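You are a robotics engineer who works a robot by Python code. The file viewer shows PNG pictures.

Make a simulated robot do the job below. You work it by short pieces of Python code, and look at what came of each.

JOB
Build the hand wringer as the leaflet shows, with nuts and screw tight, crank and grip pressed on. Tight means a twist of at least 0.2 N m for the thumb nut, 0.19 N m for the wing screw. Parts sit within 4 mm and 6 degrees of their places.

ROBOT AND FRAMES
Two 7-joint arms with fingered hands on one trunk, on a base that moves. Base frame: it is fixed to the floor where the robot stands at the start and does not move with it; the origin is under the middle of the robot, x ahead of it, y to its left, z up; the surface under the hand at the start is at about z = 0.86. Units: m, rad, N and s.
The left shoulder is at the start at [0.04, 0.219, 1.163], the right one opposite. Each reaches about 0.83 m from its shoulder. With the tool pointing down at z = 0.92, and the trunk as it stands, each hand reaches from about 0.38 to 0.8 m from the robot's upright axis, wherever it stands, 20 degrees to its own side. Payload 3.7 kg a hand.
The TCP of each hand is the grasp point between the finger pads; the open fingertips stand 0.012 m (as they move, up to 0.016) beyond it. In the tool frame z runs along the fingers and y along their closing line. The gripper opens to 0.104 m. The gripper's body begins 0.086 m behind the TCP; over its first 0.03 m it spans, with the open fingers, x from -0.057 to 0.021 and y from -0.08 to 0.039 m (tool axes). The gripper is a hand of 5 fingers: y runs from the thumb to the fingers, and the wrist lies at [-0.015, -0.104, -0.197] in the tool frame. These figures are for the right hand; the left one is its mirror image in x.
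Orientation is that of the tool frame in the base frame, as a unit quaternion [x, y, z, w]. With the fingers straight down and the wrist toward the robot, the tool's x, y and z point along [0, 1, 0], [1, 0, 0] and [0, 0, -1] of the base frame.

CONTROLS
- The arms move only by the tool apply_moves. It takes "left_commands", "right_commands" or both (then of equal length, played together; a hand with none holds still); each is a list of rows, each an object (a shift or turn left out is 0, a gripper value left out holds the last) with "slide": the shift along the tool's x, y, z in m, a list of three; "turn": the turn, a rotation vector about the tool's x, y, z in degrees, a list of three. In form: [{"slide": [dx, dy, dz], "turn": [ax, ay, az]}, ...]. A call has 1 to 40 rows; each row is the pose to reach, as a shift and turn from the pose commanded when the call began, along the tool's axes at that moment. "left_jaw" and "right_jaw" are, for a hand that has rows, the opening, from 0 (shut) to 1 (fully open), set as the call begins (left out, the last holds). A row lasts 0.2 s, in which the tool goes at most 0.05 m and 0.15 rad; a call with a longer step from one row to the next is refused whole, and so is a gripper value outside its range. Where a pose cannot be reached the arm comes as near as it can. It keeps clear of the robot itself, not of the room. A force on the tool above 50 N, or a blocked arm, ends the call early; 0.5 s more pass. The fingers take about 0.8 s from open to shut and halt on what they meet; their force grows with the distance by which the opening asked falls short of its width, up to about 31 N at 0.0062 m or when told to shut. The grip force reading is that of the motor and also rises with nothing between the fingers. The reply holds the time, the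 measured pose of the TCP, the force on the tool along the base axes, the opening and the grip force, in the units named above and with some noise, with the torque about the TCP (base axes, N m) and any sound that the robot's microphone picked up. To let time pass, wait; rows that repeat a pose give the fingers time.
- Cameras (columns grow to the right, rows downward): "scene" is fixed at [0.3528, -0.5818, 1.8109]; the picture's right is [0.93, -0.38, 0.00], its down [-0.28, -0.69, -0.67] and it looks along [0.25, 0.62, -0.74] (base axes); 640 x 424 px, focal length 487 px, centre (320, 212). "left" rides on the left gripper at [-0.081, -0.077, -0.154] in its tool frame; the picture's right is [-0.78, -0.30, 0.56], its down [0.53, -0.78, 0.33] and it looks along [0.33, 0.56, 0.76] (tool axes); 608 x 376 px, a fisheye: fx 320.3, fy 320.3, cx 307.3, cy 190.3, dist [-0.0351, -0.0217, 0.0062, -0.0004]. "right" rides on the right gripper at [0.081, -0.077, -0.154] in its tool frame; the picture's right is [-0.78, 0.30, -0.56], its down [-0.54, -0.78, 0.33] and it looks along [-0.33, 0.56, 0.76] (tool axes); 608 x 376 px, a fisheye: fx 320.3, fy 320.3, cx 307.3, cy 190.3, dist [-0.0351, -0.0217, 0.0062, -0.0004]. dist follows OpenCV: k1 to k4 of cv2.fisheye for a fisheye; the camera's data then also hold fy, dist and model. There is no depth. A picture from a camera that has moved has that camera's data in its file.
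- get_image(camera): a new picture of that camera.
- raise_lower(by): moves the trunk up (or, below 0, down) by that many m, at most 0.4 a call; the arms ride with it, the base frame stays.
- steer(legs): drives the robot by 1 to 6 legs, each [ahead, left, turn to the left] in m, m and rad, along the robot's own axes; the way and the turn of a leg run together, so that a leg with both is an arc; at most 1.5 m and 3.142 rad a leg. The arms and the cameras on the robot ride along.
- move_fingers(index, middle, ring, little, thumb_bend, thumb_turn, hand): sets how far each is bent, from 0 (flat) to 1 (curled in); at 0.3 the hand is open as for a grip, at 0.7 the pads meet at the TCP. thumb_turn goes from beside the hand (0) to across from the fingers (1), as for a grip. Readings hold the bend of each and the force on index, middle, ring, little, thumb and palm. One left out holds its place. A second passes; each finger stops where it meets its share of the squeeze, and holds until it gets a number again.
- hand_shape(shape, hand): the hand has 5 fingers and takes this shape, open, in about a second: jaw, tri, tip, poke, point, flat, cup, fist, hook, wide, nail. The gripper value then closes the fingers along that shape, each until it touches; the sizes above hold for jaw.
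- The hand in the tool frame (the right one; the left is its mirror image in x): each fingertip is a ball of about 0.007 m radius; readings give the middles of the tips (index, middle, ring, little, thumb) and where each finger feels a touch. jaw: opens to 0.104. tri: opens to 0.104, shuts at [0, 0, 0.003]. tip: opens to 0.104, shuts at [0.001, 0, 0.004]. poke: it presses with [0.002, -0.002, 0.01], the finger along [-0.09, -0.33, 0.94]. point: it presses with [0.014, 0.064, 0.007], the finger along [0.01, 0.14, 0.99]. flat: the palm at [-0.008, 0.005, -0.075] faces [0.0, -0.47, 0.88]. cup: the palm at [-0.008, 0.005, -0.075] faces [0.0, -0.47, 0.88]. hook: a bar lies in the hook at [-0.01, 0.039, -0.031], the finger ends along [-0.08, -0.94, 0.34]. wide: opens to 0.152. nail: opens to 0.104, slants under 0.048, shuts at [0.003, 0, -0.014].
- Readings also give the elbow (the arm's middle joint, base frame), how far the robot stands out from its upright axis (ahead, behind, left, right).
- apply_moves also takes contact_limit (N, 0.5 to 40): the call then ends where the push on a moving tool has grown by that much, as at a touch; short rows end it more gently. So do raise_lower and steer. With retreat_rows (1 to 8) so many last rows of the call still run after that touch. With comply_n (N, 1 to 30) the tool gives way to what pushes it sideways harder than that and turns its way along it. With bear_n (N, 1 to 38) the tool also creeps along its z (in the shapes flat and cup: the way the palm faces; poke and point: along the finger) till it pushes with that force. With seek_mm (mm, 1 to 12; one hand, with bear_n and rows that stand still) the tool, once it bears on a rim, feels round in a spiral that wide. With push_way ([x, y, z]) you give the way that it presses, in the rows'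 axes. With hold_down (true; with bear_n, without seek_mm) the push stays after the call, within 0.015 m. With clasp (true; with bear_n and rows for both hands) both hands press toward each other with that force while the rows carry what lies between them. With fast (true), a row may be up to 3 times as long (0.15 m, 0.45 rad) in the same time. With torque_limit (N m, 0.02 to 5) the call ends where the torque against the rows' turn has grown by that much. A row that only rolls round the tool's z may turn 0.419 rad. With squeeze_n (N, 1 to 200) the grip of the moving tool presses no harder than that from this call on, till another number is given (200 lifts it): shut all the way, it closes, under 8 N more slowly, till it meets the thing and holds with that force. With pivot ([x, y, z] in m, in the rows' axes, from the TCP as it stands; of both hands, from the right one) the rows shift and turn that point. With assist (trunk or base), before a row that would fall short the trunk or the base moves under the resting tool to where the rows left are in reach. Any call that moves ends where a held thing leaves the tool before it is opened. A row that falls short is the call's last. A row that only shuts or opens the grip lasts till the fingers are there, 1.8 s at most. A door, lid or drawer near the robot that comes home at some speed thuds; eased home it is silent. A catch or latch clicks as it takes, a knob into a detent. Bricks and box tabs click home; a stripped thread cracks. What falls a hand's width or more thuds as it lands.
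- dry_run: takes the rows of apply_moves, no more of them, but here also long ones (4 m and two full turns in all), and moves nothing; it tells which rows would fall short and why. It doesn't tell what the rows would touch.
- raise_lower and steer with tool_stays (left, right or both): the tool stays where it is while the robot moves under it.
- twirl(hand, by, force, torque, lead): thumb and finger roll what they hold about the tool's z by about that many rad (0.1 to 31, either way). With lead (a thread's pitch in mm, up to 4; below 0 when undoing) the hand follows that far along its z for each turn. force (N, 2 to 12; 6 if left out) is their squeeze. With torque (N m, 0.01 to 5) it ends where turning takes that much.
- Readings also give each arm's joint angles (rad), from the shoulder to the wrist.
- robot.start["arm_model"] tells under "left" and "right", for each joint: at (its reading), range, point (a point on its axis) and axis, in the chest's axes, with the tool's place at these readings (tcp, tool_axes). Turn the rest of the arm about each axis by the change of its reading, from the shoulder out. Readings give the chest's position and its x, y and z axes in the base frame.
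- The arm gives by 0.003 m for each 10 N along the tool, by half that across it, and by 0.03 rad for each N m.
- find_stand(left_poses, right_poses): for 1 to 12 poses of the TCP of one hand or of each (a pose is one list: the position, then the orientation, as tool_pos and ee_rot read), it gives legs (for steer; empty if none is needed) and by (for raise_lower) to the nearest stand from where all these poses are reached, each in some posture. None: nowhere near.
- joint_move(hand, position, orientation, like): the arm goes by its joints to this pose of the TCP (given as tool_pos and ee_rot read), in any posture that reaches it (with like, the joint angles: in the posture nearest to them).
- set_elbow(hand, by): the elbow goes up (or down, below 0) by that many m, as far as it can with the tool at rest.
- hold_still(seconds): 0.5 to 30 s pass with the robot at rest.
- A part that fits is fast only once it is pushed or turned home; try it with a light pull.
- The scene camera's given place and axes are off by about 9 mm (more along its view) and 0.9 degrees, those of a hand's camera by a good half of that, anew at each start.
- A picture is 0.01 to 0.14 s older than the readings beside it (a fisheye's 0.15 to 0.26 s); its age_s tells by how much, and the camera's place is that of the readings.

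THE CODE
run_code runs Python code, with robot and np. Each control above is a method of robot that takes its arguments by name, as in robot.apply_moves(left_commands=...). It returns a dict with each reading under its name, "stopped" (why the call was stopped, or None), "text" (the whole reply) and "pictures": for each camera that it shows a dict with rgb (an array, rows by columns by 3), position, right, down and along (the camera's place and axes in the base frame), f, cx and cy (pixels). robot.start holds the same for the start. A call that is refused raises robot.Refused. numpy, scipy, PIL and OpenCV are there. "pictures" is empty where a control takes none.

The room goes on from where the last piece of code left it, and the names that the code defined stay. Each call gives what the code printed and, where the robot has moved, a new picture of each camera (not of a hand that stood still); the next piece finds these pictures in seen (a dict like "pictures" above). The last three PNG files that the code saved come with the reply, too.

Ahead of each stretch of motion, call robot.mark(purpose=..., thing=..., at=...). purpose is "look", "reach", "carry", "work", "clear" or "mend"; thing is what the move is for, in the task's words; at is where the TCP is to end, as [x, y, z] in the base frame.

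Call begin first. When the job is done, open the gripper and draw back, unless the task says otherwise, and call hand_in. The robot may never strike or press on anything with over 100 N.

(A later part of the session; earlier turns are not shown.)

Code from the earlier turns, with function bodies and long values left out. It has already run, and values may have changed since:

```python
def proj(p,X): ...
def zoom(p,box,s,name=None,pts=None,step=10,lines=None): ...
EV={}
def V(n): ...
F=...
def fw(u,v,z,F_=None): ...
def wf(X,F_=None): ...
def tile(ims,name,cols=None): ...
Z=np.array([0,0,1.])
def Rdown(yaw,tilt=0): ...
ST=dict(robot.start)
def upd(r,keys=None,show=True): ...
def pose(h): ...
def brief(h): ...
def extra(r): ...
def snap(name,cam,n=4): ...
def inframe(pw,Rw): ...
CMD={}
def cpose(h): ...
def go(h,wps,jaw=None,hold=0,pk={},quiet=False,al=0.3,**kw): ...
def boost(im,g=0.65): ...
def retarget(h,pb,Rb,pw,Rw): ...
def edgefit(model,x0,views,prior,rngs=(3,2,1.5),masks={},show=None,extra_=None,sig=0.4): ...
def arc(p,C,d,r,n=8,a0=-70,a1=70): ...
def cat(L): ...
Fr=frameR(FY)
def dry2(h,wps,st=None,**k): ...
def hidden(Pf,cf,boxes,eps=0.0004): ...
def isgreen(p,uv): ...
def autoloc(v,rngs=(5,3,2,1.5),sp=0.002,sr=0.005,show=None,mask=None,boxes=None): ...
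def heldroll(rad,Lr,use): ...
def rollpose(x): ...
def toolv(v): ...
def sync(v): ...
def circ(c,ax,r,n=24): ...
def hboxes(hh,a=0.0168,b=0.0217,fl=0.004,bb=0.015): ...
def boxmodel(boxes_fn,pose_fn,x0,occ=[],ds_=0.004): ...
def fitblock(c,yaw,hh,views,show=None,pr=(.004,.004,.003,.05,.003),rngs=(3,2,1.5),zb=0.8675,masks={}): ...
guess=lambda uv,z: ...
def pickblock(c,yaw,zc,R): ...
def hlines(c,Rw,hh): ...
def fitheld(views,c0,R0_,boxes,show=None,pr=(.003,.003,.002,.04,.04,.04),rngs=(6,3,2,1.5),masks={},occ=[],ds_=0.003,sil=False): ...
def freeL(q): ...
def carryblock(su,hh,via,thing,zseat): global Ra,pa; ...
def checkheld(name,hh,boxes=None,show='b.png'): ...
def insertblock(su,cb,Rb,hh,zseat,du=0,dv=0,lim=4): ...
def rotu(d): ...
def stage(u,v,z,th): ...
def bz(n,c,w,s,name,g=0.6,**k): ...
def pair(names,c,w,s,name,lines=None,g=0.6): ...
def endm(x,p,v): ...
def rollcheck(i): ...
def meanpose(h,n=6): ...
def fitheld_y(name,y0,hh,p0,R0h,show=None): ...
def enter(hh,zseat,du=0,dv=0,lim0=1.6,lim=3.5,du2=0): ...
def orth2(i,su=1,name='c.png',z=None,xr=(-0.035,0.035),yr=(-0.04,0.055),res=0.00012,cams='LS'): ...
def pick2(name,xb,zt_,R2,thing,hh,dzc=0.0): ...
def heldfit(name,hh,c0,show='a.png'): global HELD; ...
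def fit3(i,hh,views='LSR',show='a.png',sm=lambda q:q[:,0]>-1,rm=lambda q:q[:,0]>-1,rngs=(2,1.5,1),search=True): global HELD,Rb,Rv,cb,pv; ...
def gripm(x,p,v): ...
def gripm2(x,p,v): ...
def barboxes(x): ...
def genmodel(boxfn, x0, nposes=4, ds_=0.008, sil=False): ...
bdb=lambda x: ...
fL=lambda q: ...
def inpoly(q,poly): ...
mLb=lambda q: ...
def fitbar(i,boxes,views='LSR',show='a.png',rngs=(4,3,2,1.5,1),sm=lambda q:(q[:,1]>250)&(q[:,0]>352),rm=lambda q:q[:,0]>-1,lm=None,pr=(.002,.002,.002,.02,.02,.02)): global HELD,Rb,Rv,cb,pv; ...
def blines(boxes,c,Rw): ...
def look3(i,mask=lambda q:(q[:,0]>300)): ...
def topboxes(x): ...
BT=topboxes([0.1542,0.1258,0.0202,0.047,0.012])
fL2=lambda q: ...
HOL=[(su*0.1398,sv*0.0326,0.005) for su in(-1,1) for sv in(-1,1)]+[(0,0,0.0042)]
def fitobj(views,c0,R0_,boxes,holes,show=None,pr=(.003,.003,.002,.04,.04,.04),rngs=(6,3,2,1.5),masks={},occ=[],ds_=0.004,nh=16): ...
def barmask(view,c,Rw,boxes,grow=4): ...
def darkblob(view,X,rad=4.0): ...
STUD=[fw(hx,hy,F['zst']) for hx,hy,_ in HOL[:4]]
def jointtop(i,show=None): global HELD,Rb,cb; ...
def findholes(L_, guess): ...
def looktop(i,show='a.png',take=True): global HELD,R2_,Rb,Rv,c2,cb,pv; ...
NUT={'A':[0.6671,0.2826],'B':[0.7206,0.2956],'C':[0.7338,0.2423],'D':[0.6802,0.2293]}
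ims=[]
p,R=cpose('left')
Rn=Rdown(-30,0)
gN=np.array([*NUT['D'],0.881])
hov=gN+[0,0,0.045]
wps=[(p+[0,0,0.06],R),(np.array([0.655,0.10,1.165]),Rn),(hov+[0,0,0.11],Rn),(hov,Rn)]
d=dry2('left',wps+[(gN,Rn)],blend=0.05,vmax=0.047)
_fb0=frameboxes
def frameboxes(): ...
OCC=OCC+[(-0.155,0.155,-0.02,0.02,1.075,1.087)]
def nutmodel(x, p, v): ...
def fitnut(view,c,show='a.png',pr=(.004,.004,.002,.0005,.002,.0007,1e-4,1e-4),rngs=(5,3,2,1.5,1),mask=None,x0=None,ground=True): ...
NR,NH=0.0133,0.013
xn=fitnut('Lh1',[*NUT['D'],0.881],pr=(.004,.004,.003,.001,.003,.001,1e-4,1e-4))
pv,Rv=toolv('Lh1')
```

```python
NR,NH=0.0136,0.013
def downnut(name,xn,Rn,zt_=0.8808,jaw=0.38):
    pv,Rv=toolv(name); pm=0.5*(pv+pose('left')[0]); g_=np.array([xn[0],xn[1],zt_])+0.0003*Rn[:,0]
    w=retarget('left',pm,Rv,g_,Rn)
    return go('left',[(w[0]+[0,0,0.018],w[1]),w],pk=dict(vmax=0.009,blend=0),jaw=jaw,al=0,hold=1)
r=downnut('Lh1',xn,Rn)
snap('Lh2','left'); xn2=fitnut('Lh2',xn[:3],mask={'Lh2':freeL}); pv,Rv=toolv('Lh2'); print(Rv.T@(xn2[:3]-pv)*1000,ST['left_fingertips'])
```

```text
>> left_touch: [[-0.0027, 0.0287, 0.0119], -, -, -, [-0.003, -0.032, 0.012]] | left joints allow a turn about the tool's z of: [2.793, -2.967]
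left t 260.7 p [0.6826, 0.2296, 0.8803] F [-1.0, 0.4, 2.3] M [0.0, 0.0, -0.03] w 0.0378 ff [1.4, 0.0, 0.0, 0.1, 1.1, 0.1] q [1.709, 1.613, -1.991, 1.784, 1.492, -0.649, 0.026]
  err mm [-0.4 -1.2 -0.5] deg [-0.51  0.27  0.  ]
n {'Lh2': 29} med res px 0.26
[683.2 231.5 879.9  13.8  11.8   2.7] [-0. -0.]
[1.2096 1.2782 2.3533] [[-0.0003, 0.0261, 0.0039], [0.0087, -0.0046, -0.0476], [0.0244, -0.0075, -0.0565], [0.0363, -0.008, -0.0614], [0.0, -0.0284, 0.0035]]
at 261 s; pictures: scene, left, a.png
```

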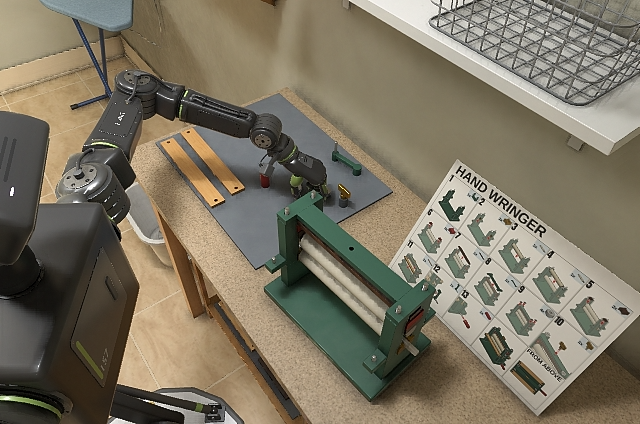

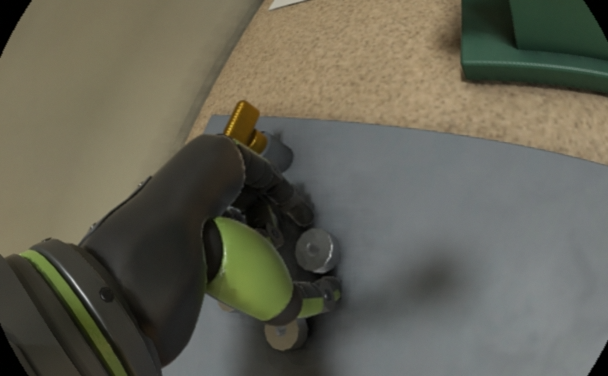

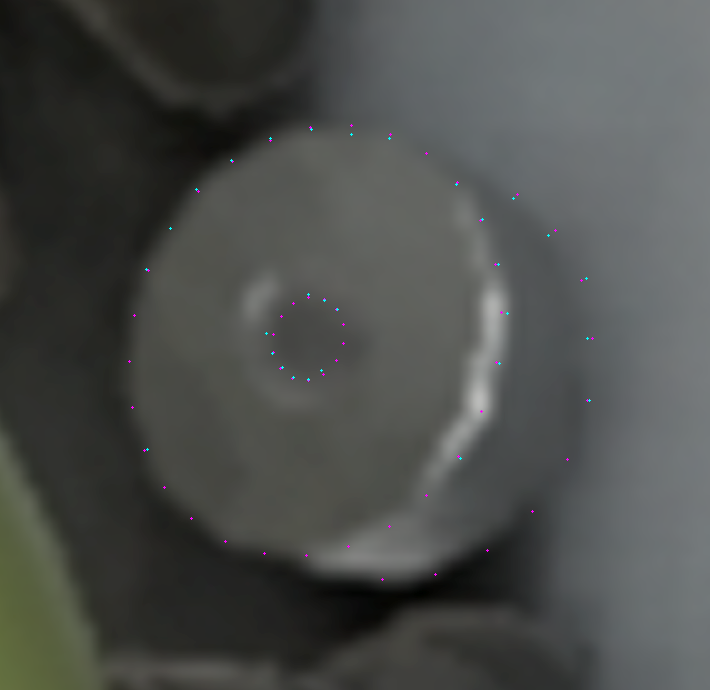

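```python
def closenut(sq=9):
    p,R=cpose('left')
    r=go('left',[(p+[0,0,0.001],R)],jaw=0.0,hold=2,squeeze_n=sq,al=0); print(ST['left_fingertips'])
    return ST['left_finger forces'][0]>3 and 0.018<ST['left_width']<0.032
def carrynut(k,Rp,thing,vias,dz=0.012):
    p,R=cpose('left'); tgt=STUD[k]+[0,0,dz+0.0125]
    for via in vias:
        wps=[(p+[0,0,0.05],R)]+[(np.array(w),Rp) for w in via]+[(tgt+[0,0,0.022],Rp),(tgt,Rp)]
        d=dry2('left',wps+[(tgt-[0,0,0.03],Rp)],blend=0.03,vmax=0.04); print(d)
        if 'every' in d: break
    else: return False
    robot.mark(purpose='carry',thing=thing,at=[float(t) for t in STUD[k]+[0,0,0.010]])
    r=go('left',wps,pk=dict(blend=0.03,vmax=0.04),hold=2); return True
if closenut():
    ok=carrynut(0,Rn,'first thumb nut onto near left stud',[[(0.65,0.16,1.07),(0.60,0.08,1.168)],[(0.68,0.18,1.07),(0.62,0.07,1.168)]])
```

```text
>> left_mean force: [0.24, -0.07, 0.84] | left_touch: [[-0.0016, 0.0127, 0.0047], -, -, -, [0.0001, -0.0129, 0.0032]] | right_mean force: [-0.14, 0.01, -0.1] | left joints allow a turn about the tool's z of: [2.793, -2.793]
left t 262.5 p [0.6828, 0.2298, 0.8806] F [0.1, 0.0, -0.5] M [0.02, 0.04, -0.01] w 0.0214 ff [4.7, 0.1, 0.0, 0.1, 4.9, 0.0] q [1.709, 1.614, -1.99, 1.785, 1.492, -0.653, 0.028]
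  err mm [-0.2 -1.  -1.2] deg [-0.51  0.27  0.  ]
[[0.0002, 0.0176, 0.0045], [0.0091, -0.0032, -0.0552], [0.025, -0.0071, -0.0626], [0.0357, -0.0071, -0.0677], [0.0005, -0.0203, 0.0037]]
every row is in reach
  >> left_mean force: [0.03, -0.25, -0.76] | left_touch: [[-0.0021, 0.0131, 0.0039], -, -, -, [-0.0015, -0.0128, 0.0034]] | right_mean force: [-0.06, 0.15, 0.09] | left joints allow a turn about the tool's z of: [3.491, -2.443]
left t 266.5 p [0.5502, 0.018, 1.1445] F [-0.4, 0.4, 0.1] M [0.02, -0.03, 0.0] w 0.0202 ff [4.3, 0.0, 0.1, 0.1, 4.6, 0.0] q [2.133, 1.196, -1.477, 2.264, 1.614, -1.513, 0.932]
  err mm [ 1.2  1.  -1. ] deg [-0.11  0.2  -0.16]
at 267 s; pictures: scene, left
```

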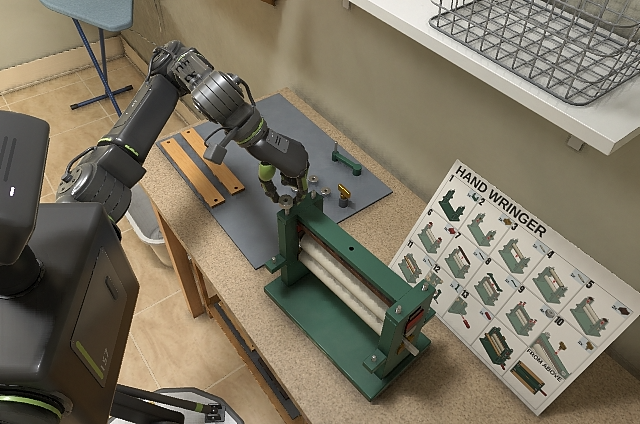

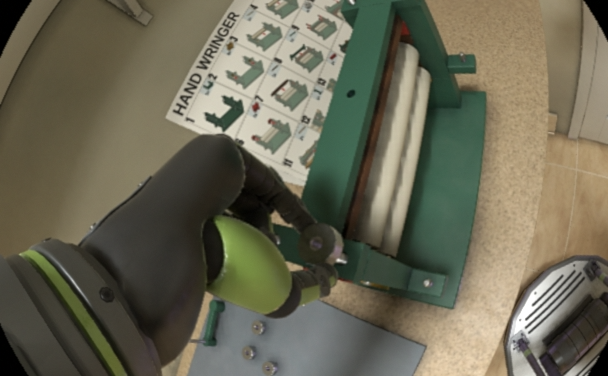

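```python
def handmask(q): return ~inpoly(q,[(0,230),(80,235),(200,128),(240,130),(300,175),(325,215),(352,255),(345,300),(300,315),(265,325),(215,300),(175,376),(0,376)])
def look3(i,mask=handmask):
    L_,R_,S_='L'+i,'R'+i,'S'+i
    snap(L_,'left'); EV.pop(L_,None); autoloc(L_,mask=mask)
    snap(R_,'right',6); EV[R_]=EV['Rb11'].copy(); autoloc(R_)
    snap(S_,'scene',6); EV[S_]=EV['Sf1'].copy()
look3('h3')
pv,Rv=toolv('Lh3'); print(np.round(wf(pv)*1000,1))
L=circ(STUD[0],Z,0.004)+circ(STUD[0]-[0,0,0.014],Z,0.004)
print(bz('Lh3',pv+[0,0,-0.008],40,12,'a.png',g=0.55,lines=L),bz('Sh3',pv+[0,0,-0.008],20,24,'b.png',lines=L),bz('Rh3',pv+[0,0,-0.008],20,20,'c.png',lines=L))
```

```text
Lh3 n 113 EV mm [ 0.4  0.5 -0.6] deg [-0.07  0.3  -0.05] med px 0.24
Rh3 n 137 EV mm [-1.6  0.1  0.7] deg [-0.01  0.04 -0.13] med px 0.18
[-140.4  -33.1 1144.4]
(279, 211, 359, 291) (265, 181, 305, 221) (377, 1, 417, 41)
at 267 s; pictures: a.png, b.png, c.png
```

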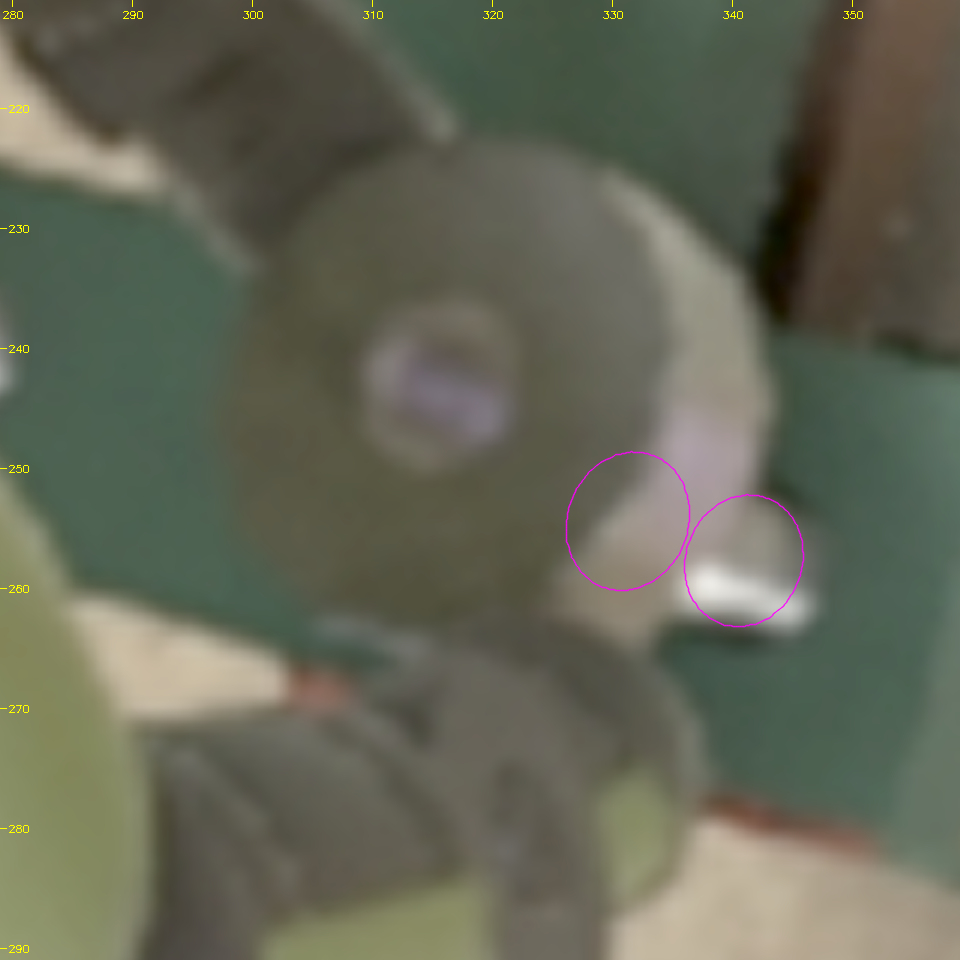

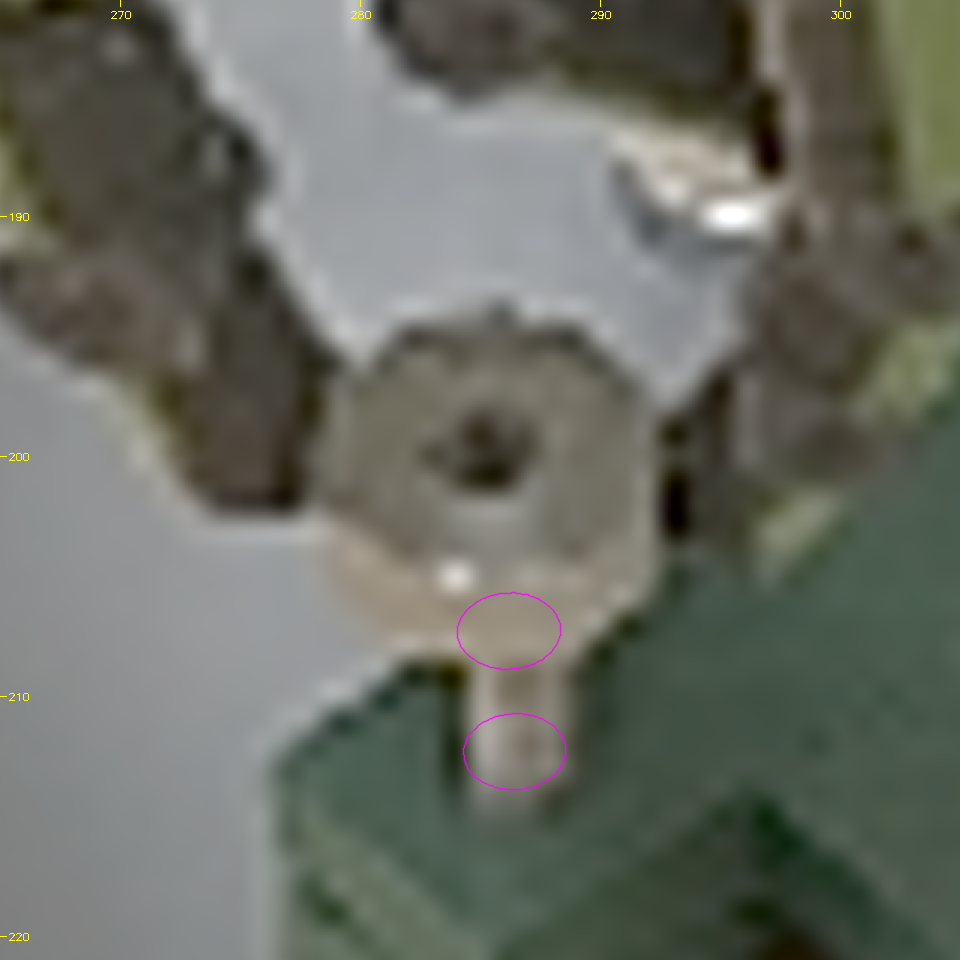

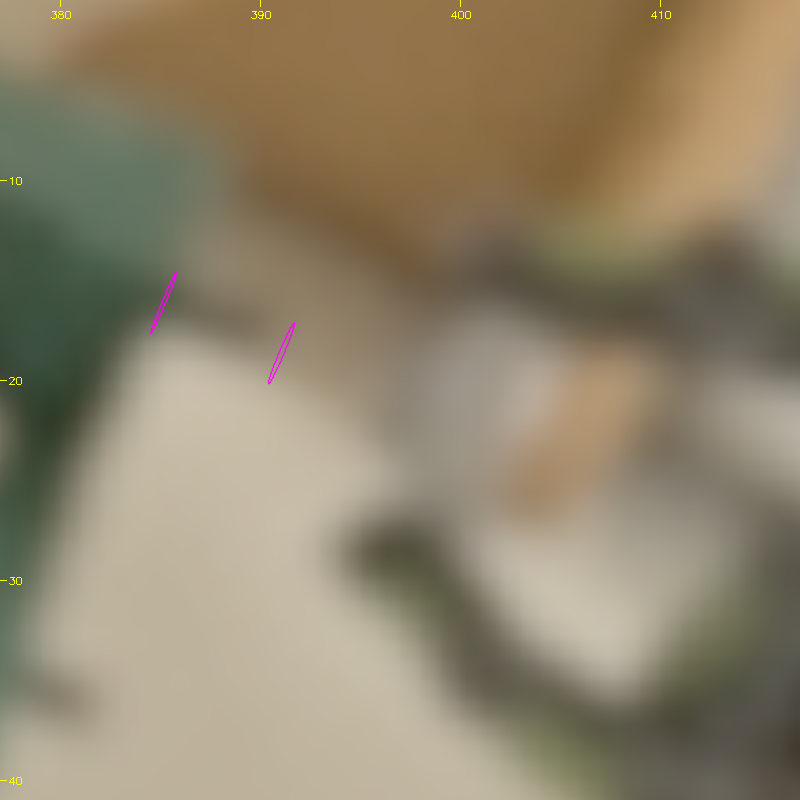

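```python
def fithn(i,k,l0=(-0.001,0.001,-0.001),show='a.png',views='LS'):
    global nc,nax,nb
    L_,S_='L'+i,'S'+i; pv,Rv=toolv(L_); c=pv+Rv@np.array(l0)
    tp=[pv+Rv@np.array(ST['left_fingertips'][j]) for j in(0,4)]
    def notfinger(v,rad):
        vv=V(v); qs=proj(vv,np.array(tp)); sc=vv['f']/np.linalg.norm(c-vv['position']) if 'f' in vv else 1
        return lambda q:np.min(np.linalg.norm(q[:,None]-qs[None],axis=2),1)>rad*sc
    x=edgefit(nutmodel,[*c,NR,NH,0.0046,0,0],[v+i for v in views],(.002,.002,.002,.0002,.0007,.0004,.1,.1),rngs=(4,3,2,1.5,1),show=show,masks={L_:notfinger(L_,0.009),S_:notfinger(S_,0.007)})
    nc=x[:3]; nax=np.array([x[6],x[7],1.]); nax/=np.linalg.norm(nax); nb=nc-nax*x[4]
    print('top',np.round(wf(nc)*1000,1),'dims',np.round(x[3:6]*1000,1),'tilt u,v',np.round(np.degrees(Fr.T@nax)[:2],1),'in tool',np.round(Rv.T@(nc-pv)*1000,1),'axis tool',np.round(Rv.T@nax,2))
    print('bottom - stud top',np.round(Fr.T@(nb-STUD[k])*1000,1))
fithn('h3',0)
```

```text
n {'Lh3': 28, 'Sh3': 34} med res px 0.21
top [-136.4  -36.  1147.6] dims [13.  10.8  4.5] tilt u,v [ 2.3 -1.4] in tool [-4.9  1.1 -3.2] axis tool [-0.05  0.01 -1.  ]
bottom - stud top [ 3.  -3.1 15.8]
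at 267 s; pictures: a.png
```

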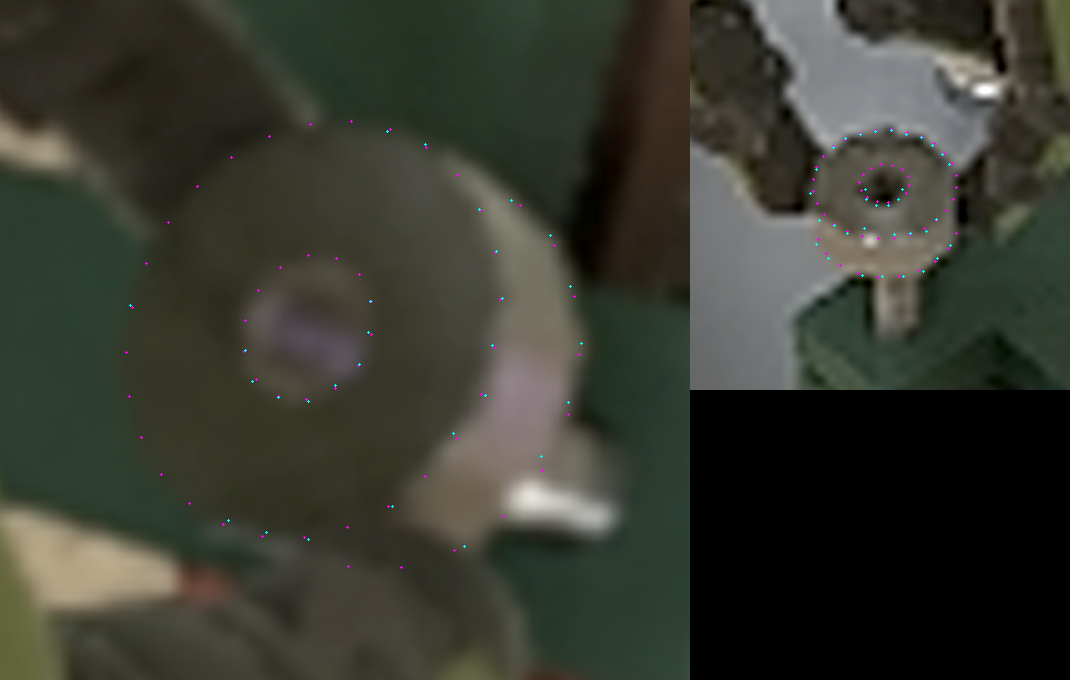

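```python
p,R=cpose('left')
d_=Fr@np.array([-0.003,0.0025,-0.0125])
r=go('left',[(p+d_,R)],pk=dict(vmax=0.005),hold=3,al=0)
look3('h4'); fithn('h4',0,l0=(-0.0045,0.0015,-0.002))
L=circ(STUD[0],Z,0.004)+circ(STUD[0]-[0,0,0.014],Z,0.004)+circ(nb,nax,0.013)+circ(nc,nax,0.013)
pair(['Sh4','Rh4'],nb,16,20,'b.png',lines=L)
```

```text
>> left_mean force: [0.09, -0.44, -0.39] | left_touch: [[-0.0023, 0.013, 0.0041], -, -, -, [-0.0009, -0.0129, 0.003]] | right_mean force: [0.09, -0.07, -0.33] | left joints allow a turn about the tool's z of: [3.665, -2.443]
left t 268.2 p [0.5513, 0.0206, 1.1335] F [-0.8, -0.3, -0.4] M [-0.01, -0.03, -0.03] w 0.0202 ff [4.2, 0.0, 0.0, 0.0, 4.6, 0.0] q [2.107, 1.222, -1.487, 2.286, 1.587, -1.491, 0.927]
  err mm [ 0.6 -0.3  0.8] deg [-0.08  0.14 -0.11]
Lh4 n 108 EV mm [ 0.5  1.7 -1.9] deg [-0.35  0.29 -0.13] med px 0.23
Rh4 n 137 EV mm [-0.8  0.8  1.3] deg [-0.06  0.05 -0.1 ] med px 0.18
n {'Lh4': 20, 'Sh4': 38} med res px 0.25
top [-139.5  -32.3 1134. ] dims [12.9 10.4  3.7] tilt u,v [4.2 1.2] in tool [-5.   1.1 -2.7] axis tool [-0.04  0.07 -1.  ]
bottom - stud top [-0.5  0.1  2.6]
at 268 s; pictures: scene, left, a.png, b.png
```

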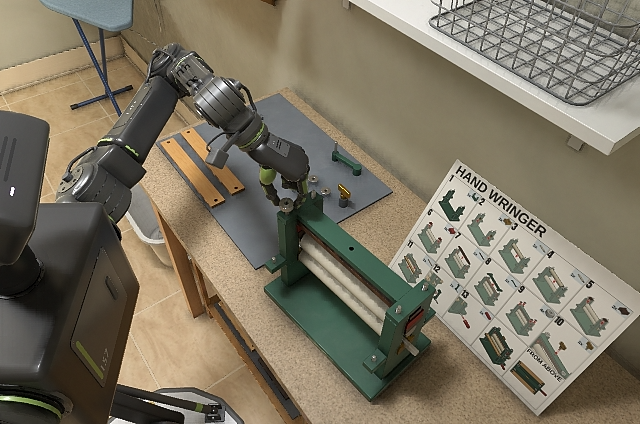

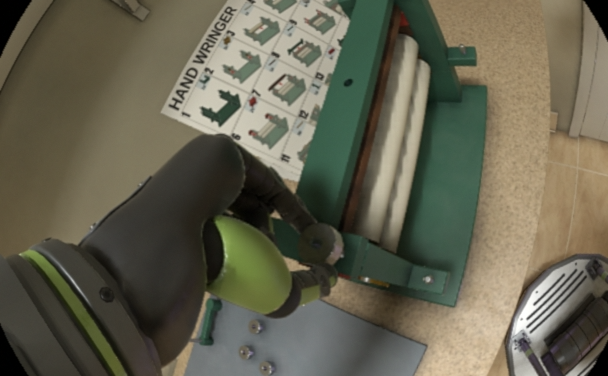

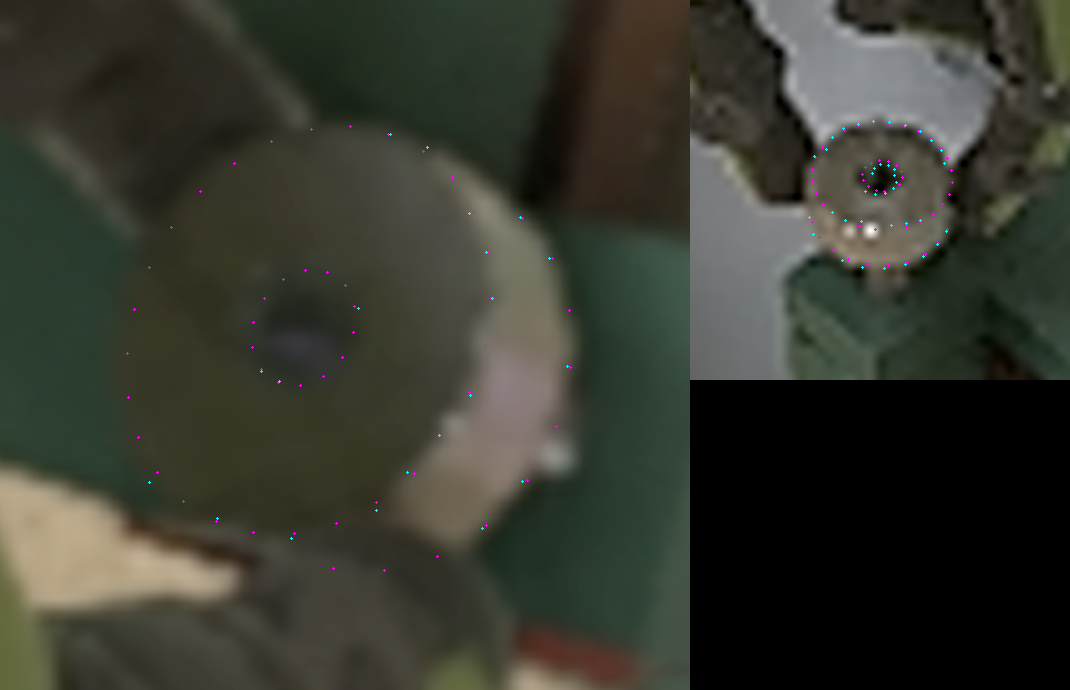

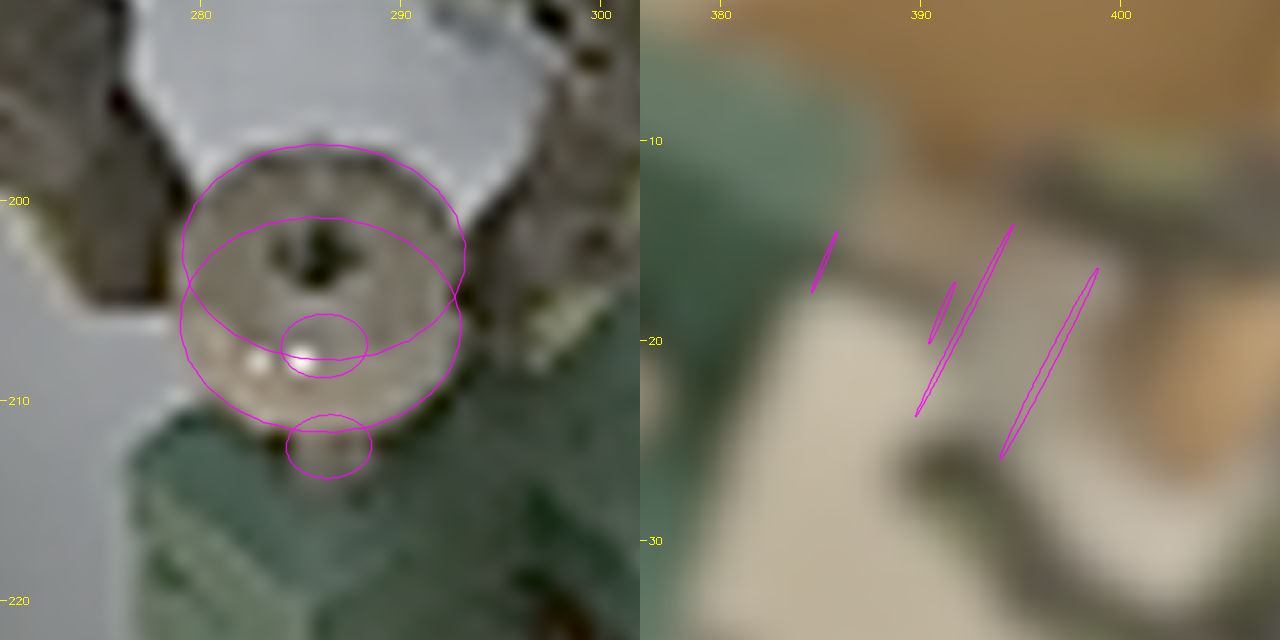

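```python
p,R=cpose('left'); z0=ST['left_tool_pos'][2]
p1=p+Fr@np.array([0.0005,0.0003,0])
r=go('left',[(p1,R),(p1-[0,0,0.014],R)],pk=dict(vmax=0.0015,blend=0,ease=False),contact_limit=1.5,al=0)
print('sank',(z0-ST['left_tool_pos'][2])*1000)
look3('h5'); fithn('h5',0,l0=(-0.0045,0.0015,-0.002))
L=circ(STUD[0],Z,0.004)+circ(STUD[0]-[0,0,0.014],Z,0.004)+circ(nb,nax,0.013)+circ(nc,nax,0.013)
pair(['Sh5','Rh5'],nb,16,20,'b.png',lines=L)
```

```text
STOPPED: stopped in row 8 (left hand): the force on the tool changed by as much as was asked; the commanded pose now lies on the row's line, as far along as the tool got
  >> left_touch: [[-0.002, 0.0118, 0.0036], -, -, -, [0.0004, -0.0126, 0.0026]] | left joints allow a turn about the tool's z of: [3.665, -2.443] | stopped in row 8 (left hand): the force on the tool changed by as much as was asked; the commanded pose now lies on the row's line, as far along as the tool got
left t 270.3 p [0.5521, 0.0199, 1.1239] F [0.4, -0.2, -2.5] M [0.0, 0.0, 0.0] w 0.0194 ff [4.1, 0.0, 0.0, 0.1, 4.4, 0.0] q [2.084, 1.232, -1.496, 2.304, 1.562, -1.475, 0.932]
  err mm [ 0.9 -0.7  5.2] deg [-0.08  0.14 -0.11]
sank 9.600000000000053
Lh5 n 101 EV mm [ 1.1  2.5 -1.6] deg [-0.32  0.34 -0.1 ] med px 0.19
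Rh5 n 131 EV mm [-0.8  0.6  1.2] deg [-0.06  0.04 -0.09] med px 0.18
n {'Lh5': 29, 'Sh5': 40} med res px 0.24
top [-139.8  -31.1 1124.3] dims [13.1 10.2  4. ] tilt u,v [-0.1  2.4] in tool [-3.9  1.1 -2.3] axis tool [ 0.02  0.02 -1.  ]
bottom - stud top [ 0.1  1.  -7. ]
at 270 s; pictures: scene, left, a.png, b.png
```

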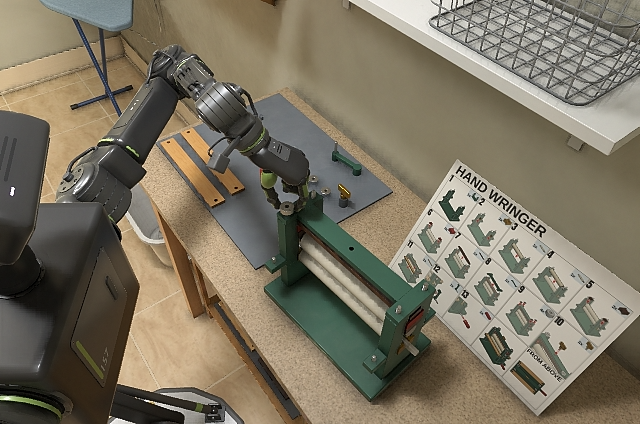

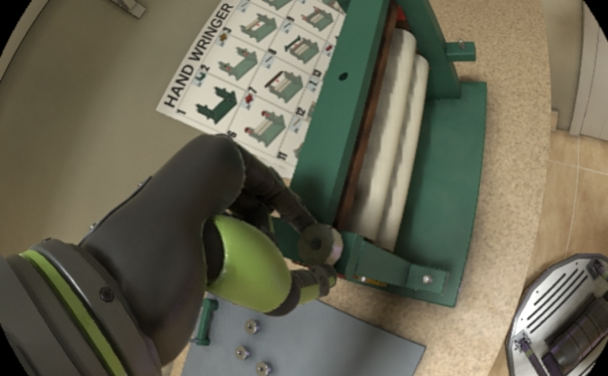

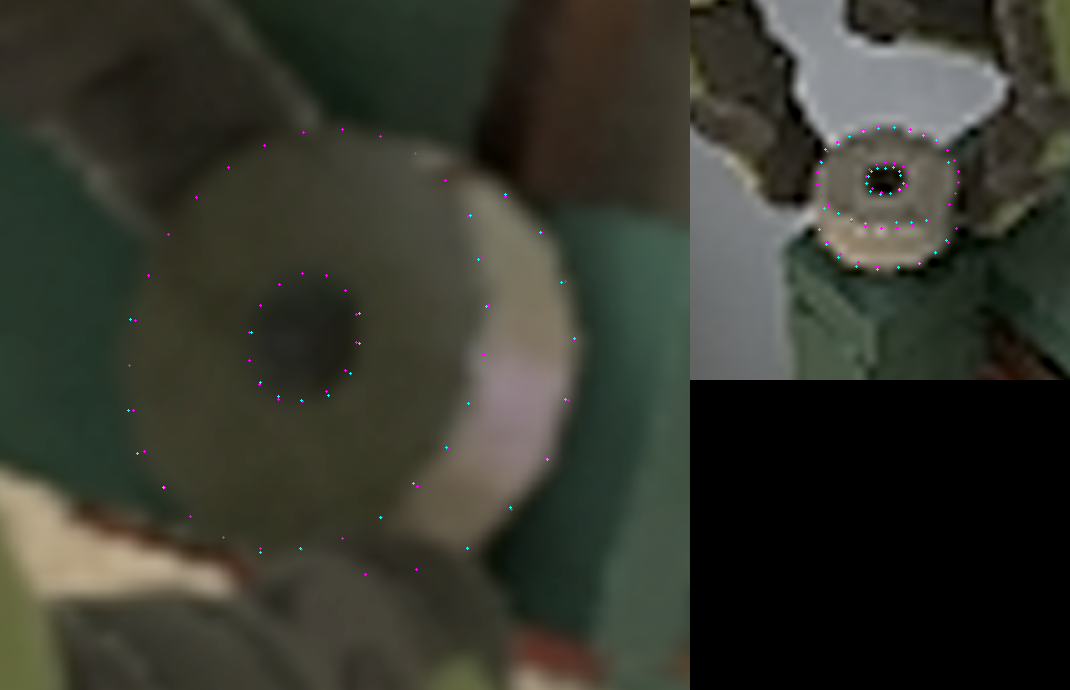

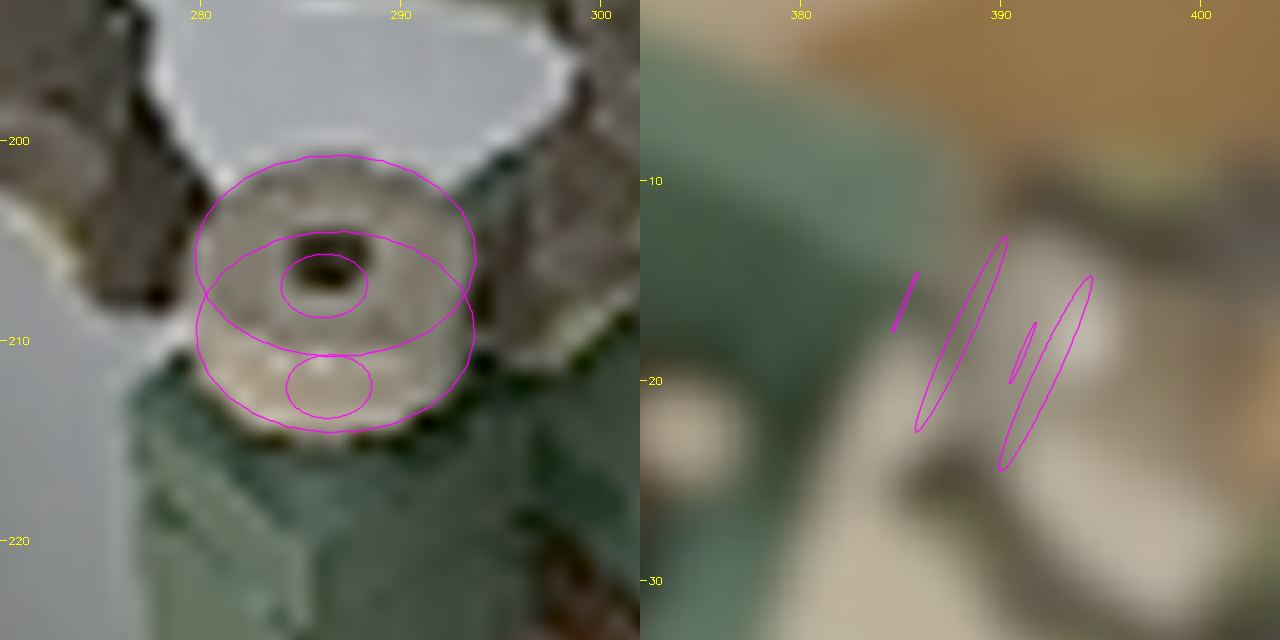

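```python
p,R=cpose('left')
robot.mark(purpose='work',thing='first thumb nut',at=[float(t) for t in STUD[0]-[0,0,0.002]])
r=go('left',[(p,R),(p+R@np.array([-0.0033,0.0005,0.0003]),R)],jaw=0.33,al=0,hold=1,pk=dict(n=3))
z_before=nc[2]
r=upd(robot.twirl(hand='left',by=6.28,force=6,lead=1.25,torque=0.28)); CMD.clear(); print(r['text'][-900:])
brief('left')
```

```text
>> left joints allow a turn about the tool's z of: [3.665, -2.443]
left t 271.6 p [0.55, 0.0164, 1.1246] F [-0.1, 0.4, 0.6] M [0.01, 0.02, -0.01] w 0.0336 ff [0.0, 0.0, 0.1, 0.0, 0.0, 0.0] q [2.084, 1.222, -1.494, 2.307, 1.56, -1.475, 0.946]
  err mm [-0.9 -0.4  1. ] deg [ 0. -0. -0.]
.469, -0.5846, 1.0912]
right_ee_rot: [-0.01, 0.83, 0.006, 0.558]
right_contact_force: [0.4, -0.5, 0.0]
right_mean force: [0.03, -0.21, 0.07]
right_moment: [-0.01, 0.01, -0.01]
right_width: 0.0569
right_gripper_force: 0.0
right_shape: fingers
right_bend: [0.48, 0.42, 0.42, 0.42, 0.46, 0.97]
right_finger forces: [0.1, 0.0, 0.0, 0.0, 0.0, 0.1]
right_fingertips: [[0.0063, 0.0361, 0.004], [-0.0112, 0.0427, 0.0034], [-0.0263, 0.0437, 0.0], [-0.0417, 0.046, -0.0135], [0.0049, -0.0363, 0.0037]]
right_joint angles: [2.122, 1.459, -2.143, 1.562, -0.29, 1.002, 0.41]
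right_elbow: [0.0157, -0.5936, 1.1862]
trunk travel left (down, up): [-0.404, 0.067]
robot x, y, heading: [0.1156, -0.0619, -0.355]
stands out: [0.538, 0.341, 0.574, 0.593]
chest position: [0.1191, -0.0646, 1.1665]
chest axes: [[0.9371, -0.3491, -0.001], [0.3491, 0.9371, 0.0006], [0.0007, -0.0009, 1.0]]
fingers rolled: 6.266
strokes: 11
left t 296.2 p [0.5495, 0.0176, 1.1227] F [-0.6, 0.1, -0.9] M [-0.02, -0.01, 0.02] w 0.0303 ff [0.0, 0.0, 0.1, 0.1, 0.1, 0.1] q [2.082, 1.223, -1.496, 2.309, 1.559, -1.473, 0.948]
at 296 s; pictures: scene, left
```

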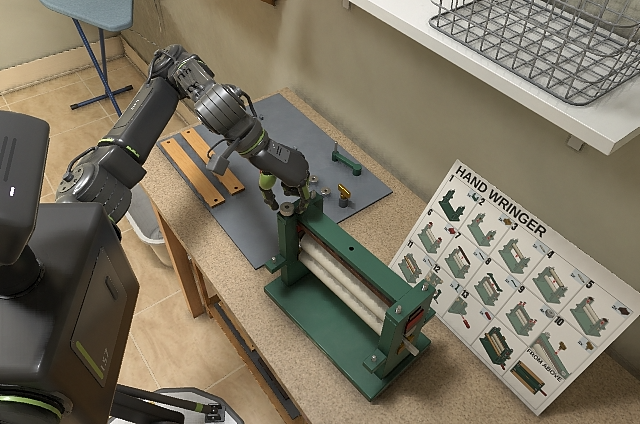

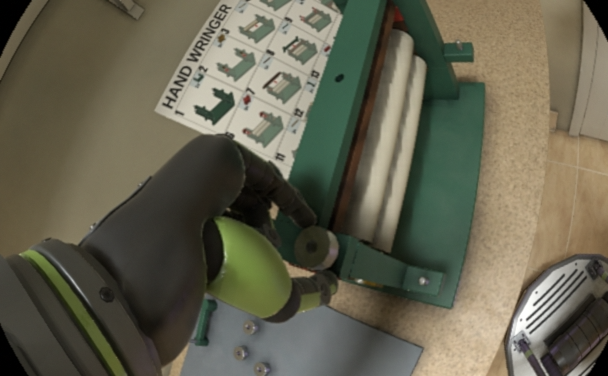

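```python
print(r['text'][:300])
look3('h6'); fithn('h6',0,l0=(0,0.001,-0.001))
pair(['Sh5','Sh6'],nb,14,24,'b.png'); pair(['Rh5','Rh6'],nb,14,24,'c.png')
```

```text
clock: 296.2
left_tool_pos: [0.5495, 0.0176, 1.1227]
left_ee_rot: [0.867, 0.499, -0.002, 0.0]
left_contact_force: [-0.6, 0.1, -0.9]
left_mean force: [0.14, -0.41, 0.15]
left_moment: [-0.02, -0.01, 0.02]
left_width: 0.0303
left_gripper_force: 0.0
left_shape: tip
left_bend: [0.58, 0.95, 0.97, 0.98, 0.
Lh6 n 97 EV mm [ 0.5  0.6 -1.9] deg [-0.24  0.31 -0.1 ] med px 0.22
Rh6 n 136 EV mm [-1.8  0.5  1.3] deg [ 0.    0.12 -0.17] med px 0.18
n {'Lh6': 41, 'Sh6': 45} med res px 0.22
top [-139.7  -31.2 1122.9] dims [13.  10.8  4. ] tilt u,v [-0.7 -0.4] in tool [-0.1  1.5 -1.2] axis tool [-0.01 -0.02 -1.  ]
bottom - stud top [ 0.3  1.5 -8.9]
at 296 s; pictures: a.png, b.png, c.png
```

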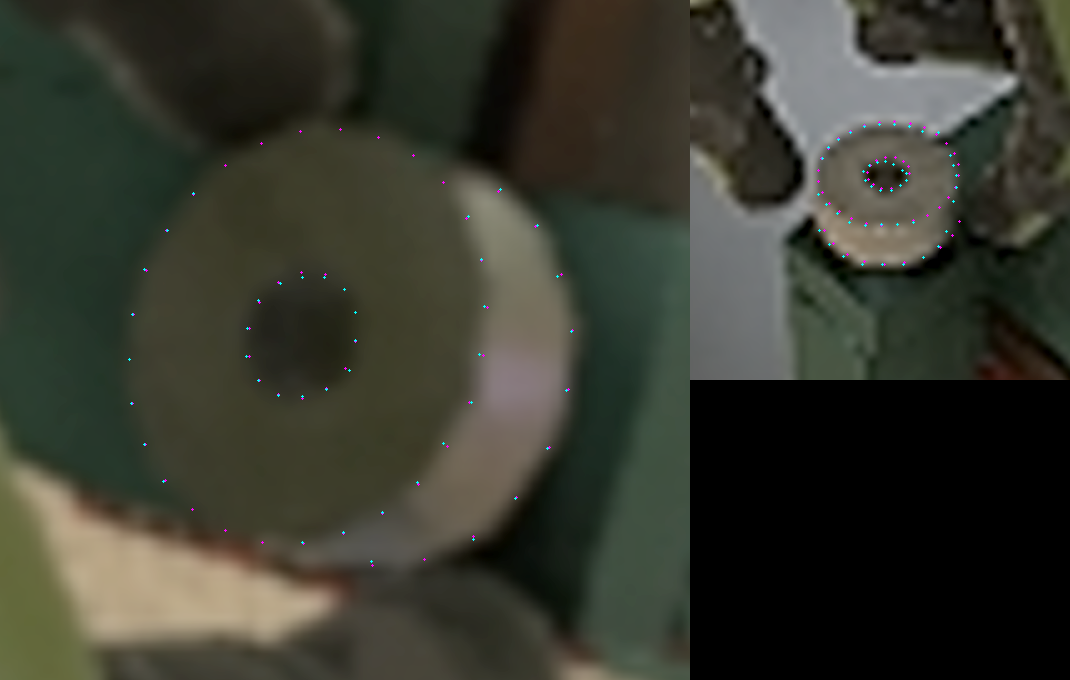

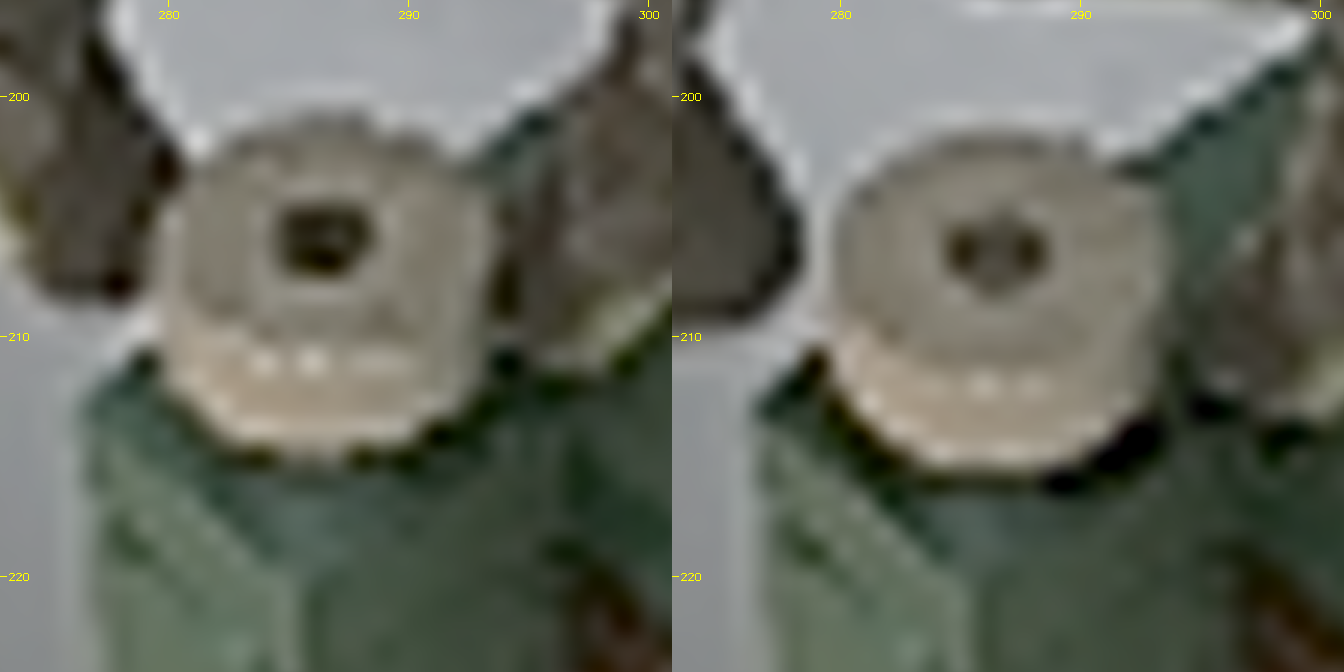

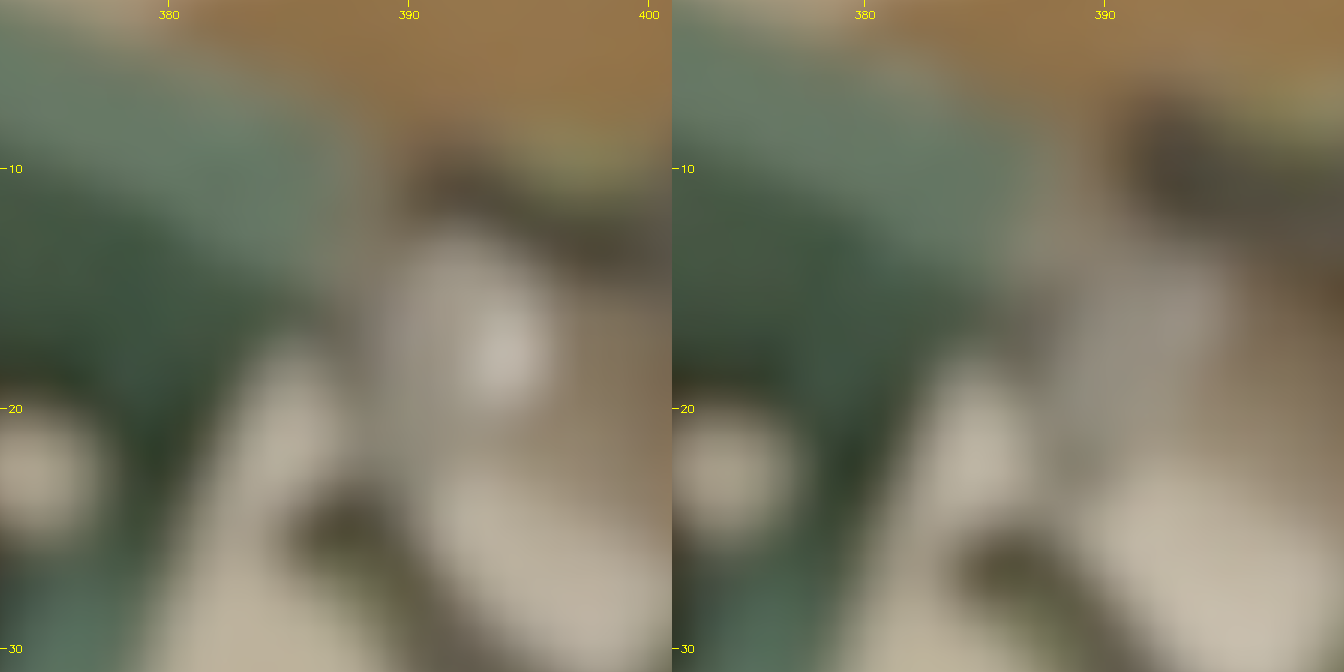

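```python
def tw(by=31,force=6,lead=1.25,torque=0.28,h='left'):
    r=upd(robot.twirl(hand=h,by=by,force=force,lead=lead,torque=torque)); CMD.clear(); extra(r); brief(h); return r
r=tw()
look3('h7'); fithn('h7',0,l0=(0,0.001,-0.001))
pair(['Sh6','Sh7'],nb,14,24,'b.png'); pair(['Rh6','Rh7'],nb,14,24,'c.png')
```

```text
>> left_mean force: [0.49, 0.62, 0.53] | right_mean force: [0.2, -0.04, 0.23] | fingers rolled: 14.573 | strokes: 22
left t 370.7 p [0.5491, 0.0266, 1.1263] F [-0.5, -1.0, -0.4] M [0.0, -0.02, 0.01] w 0.0526 ff [0.0, 0.0, 0.0, 0.1, 0.0, 0.0] q [1.937, 0.845, -1.599, 1.555, 2.48, -2.011, -1.756]
Lh7 n 76 EV mm [-2.1 -1.1 -1.7] deg [-0.1  -0.45  0.08] med px 0.14
Rh7 n 128 EV mm [-1.2  0.2  0.8] deg [ 0.    0.04 -0.09] med px 0.16
n {'Lh7': 0, 'Sh7': 27} med res px 0.22
top [-149.5  -32.8 1126.1] dims [15.5 12.9  4.5] tilt u,v [ 25.6 -10.1] in tool [1.2 2.4 0.5] axis tool [ 0.49  0.05 -0.87]
bottom - stud top [-15.5   2.   -6.3]
at 371 s; pictures: scene, left, a.png, b.png, c.png
```

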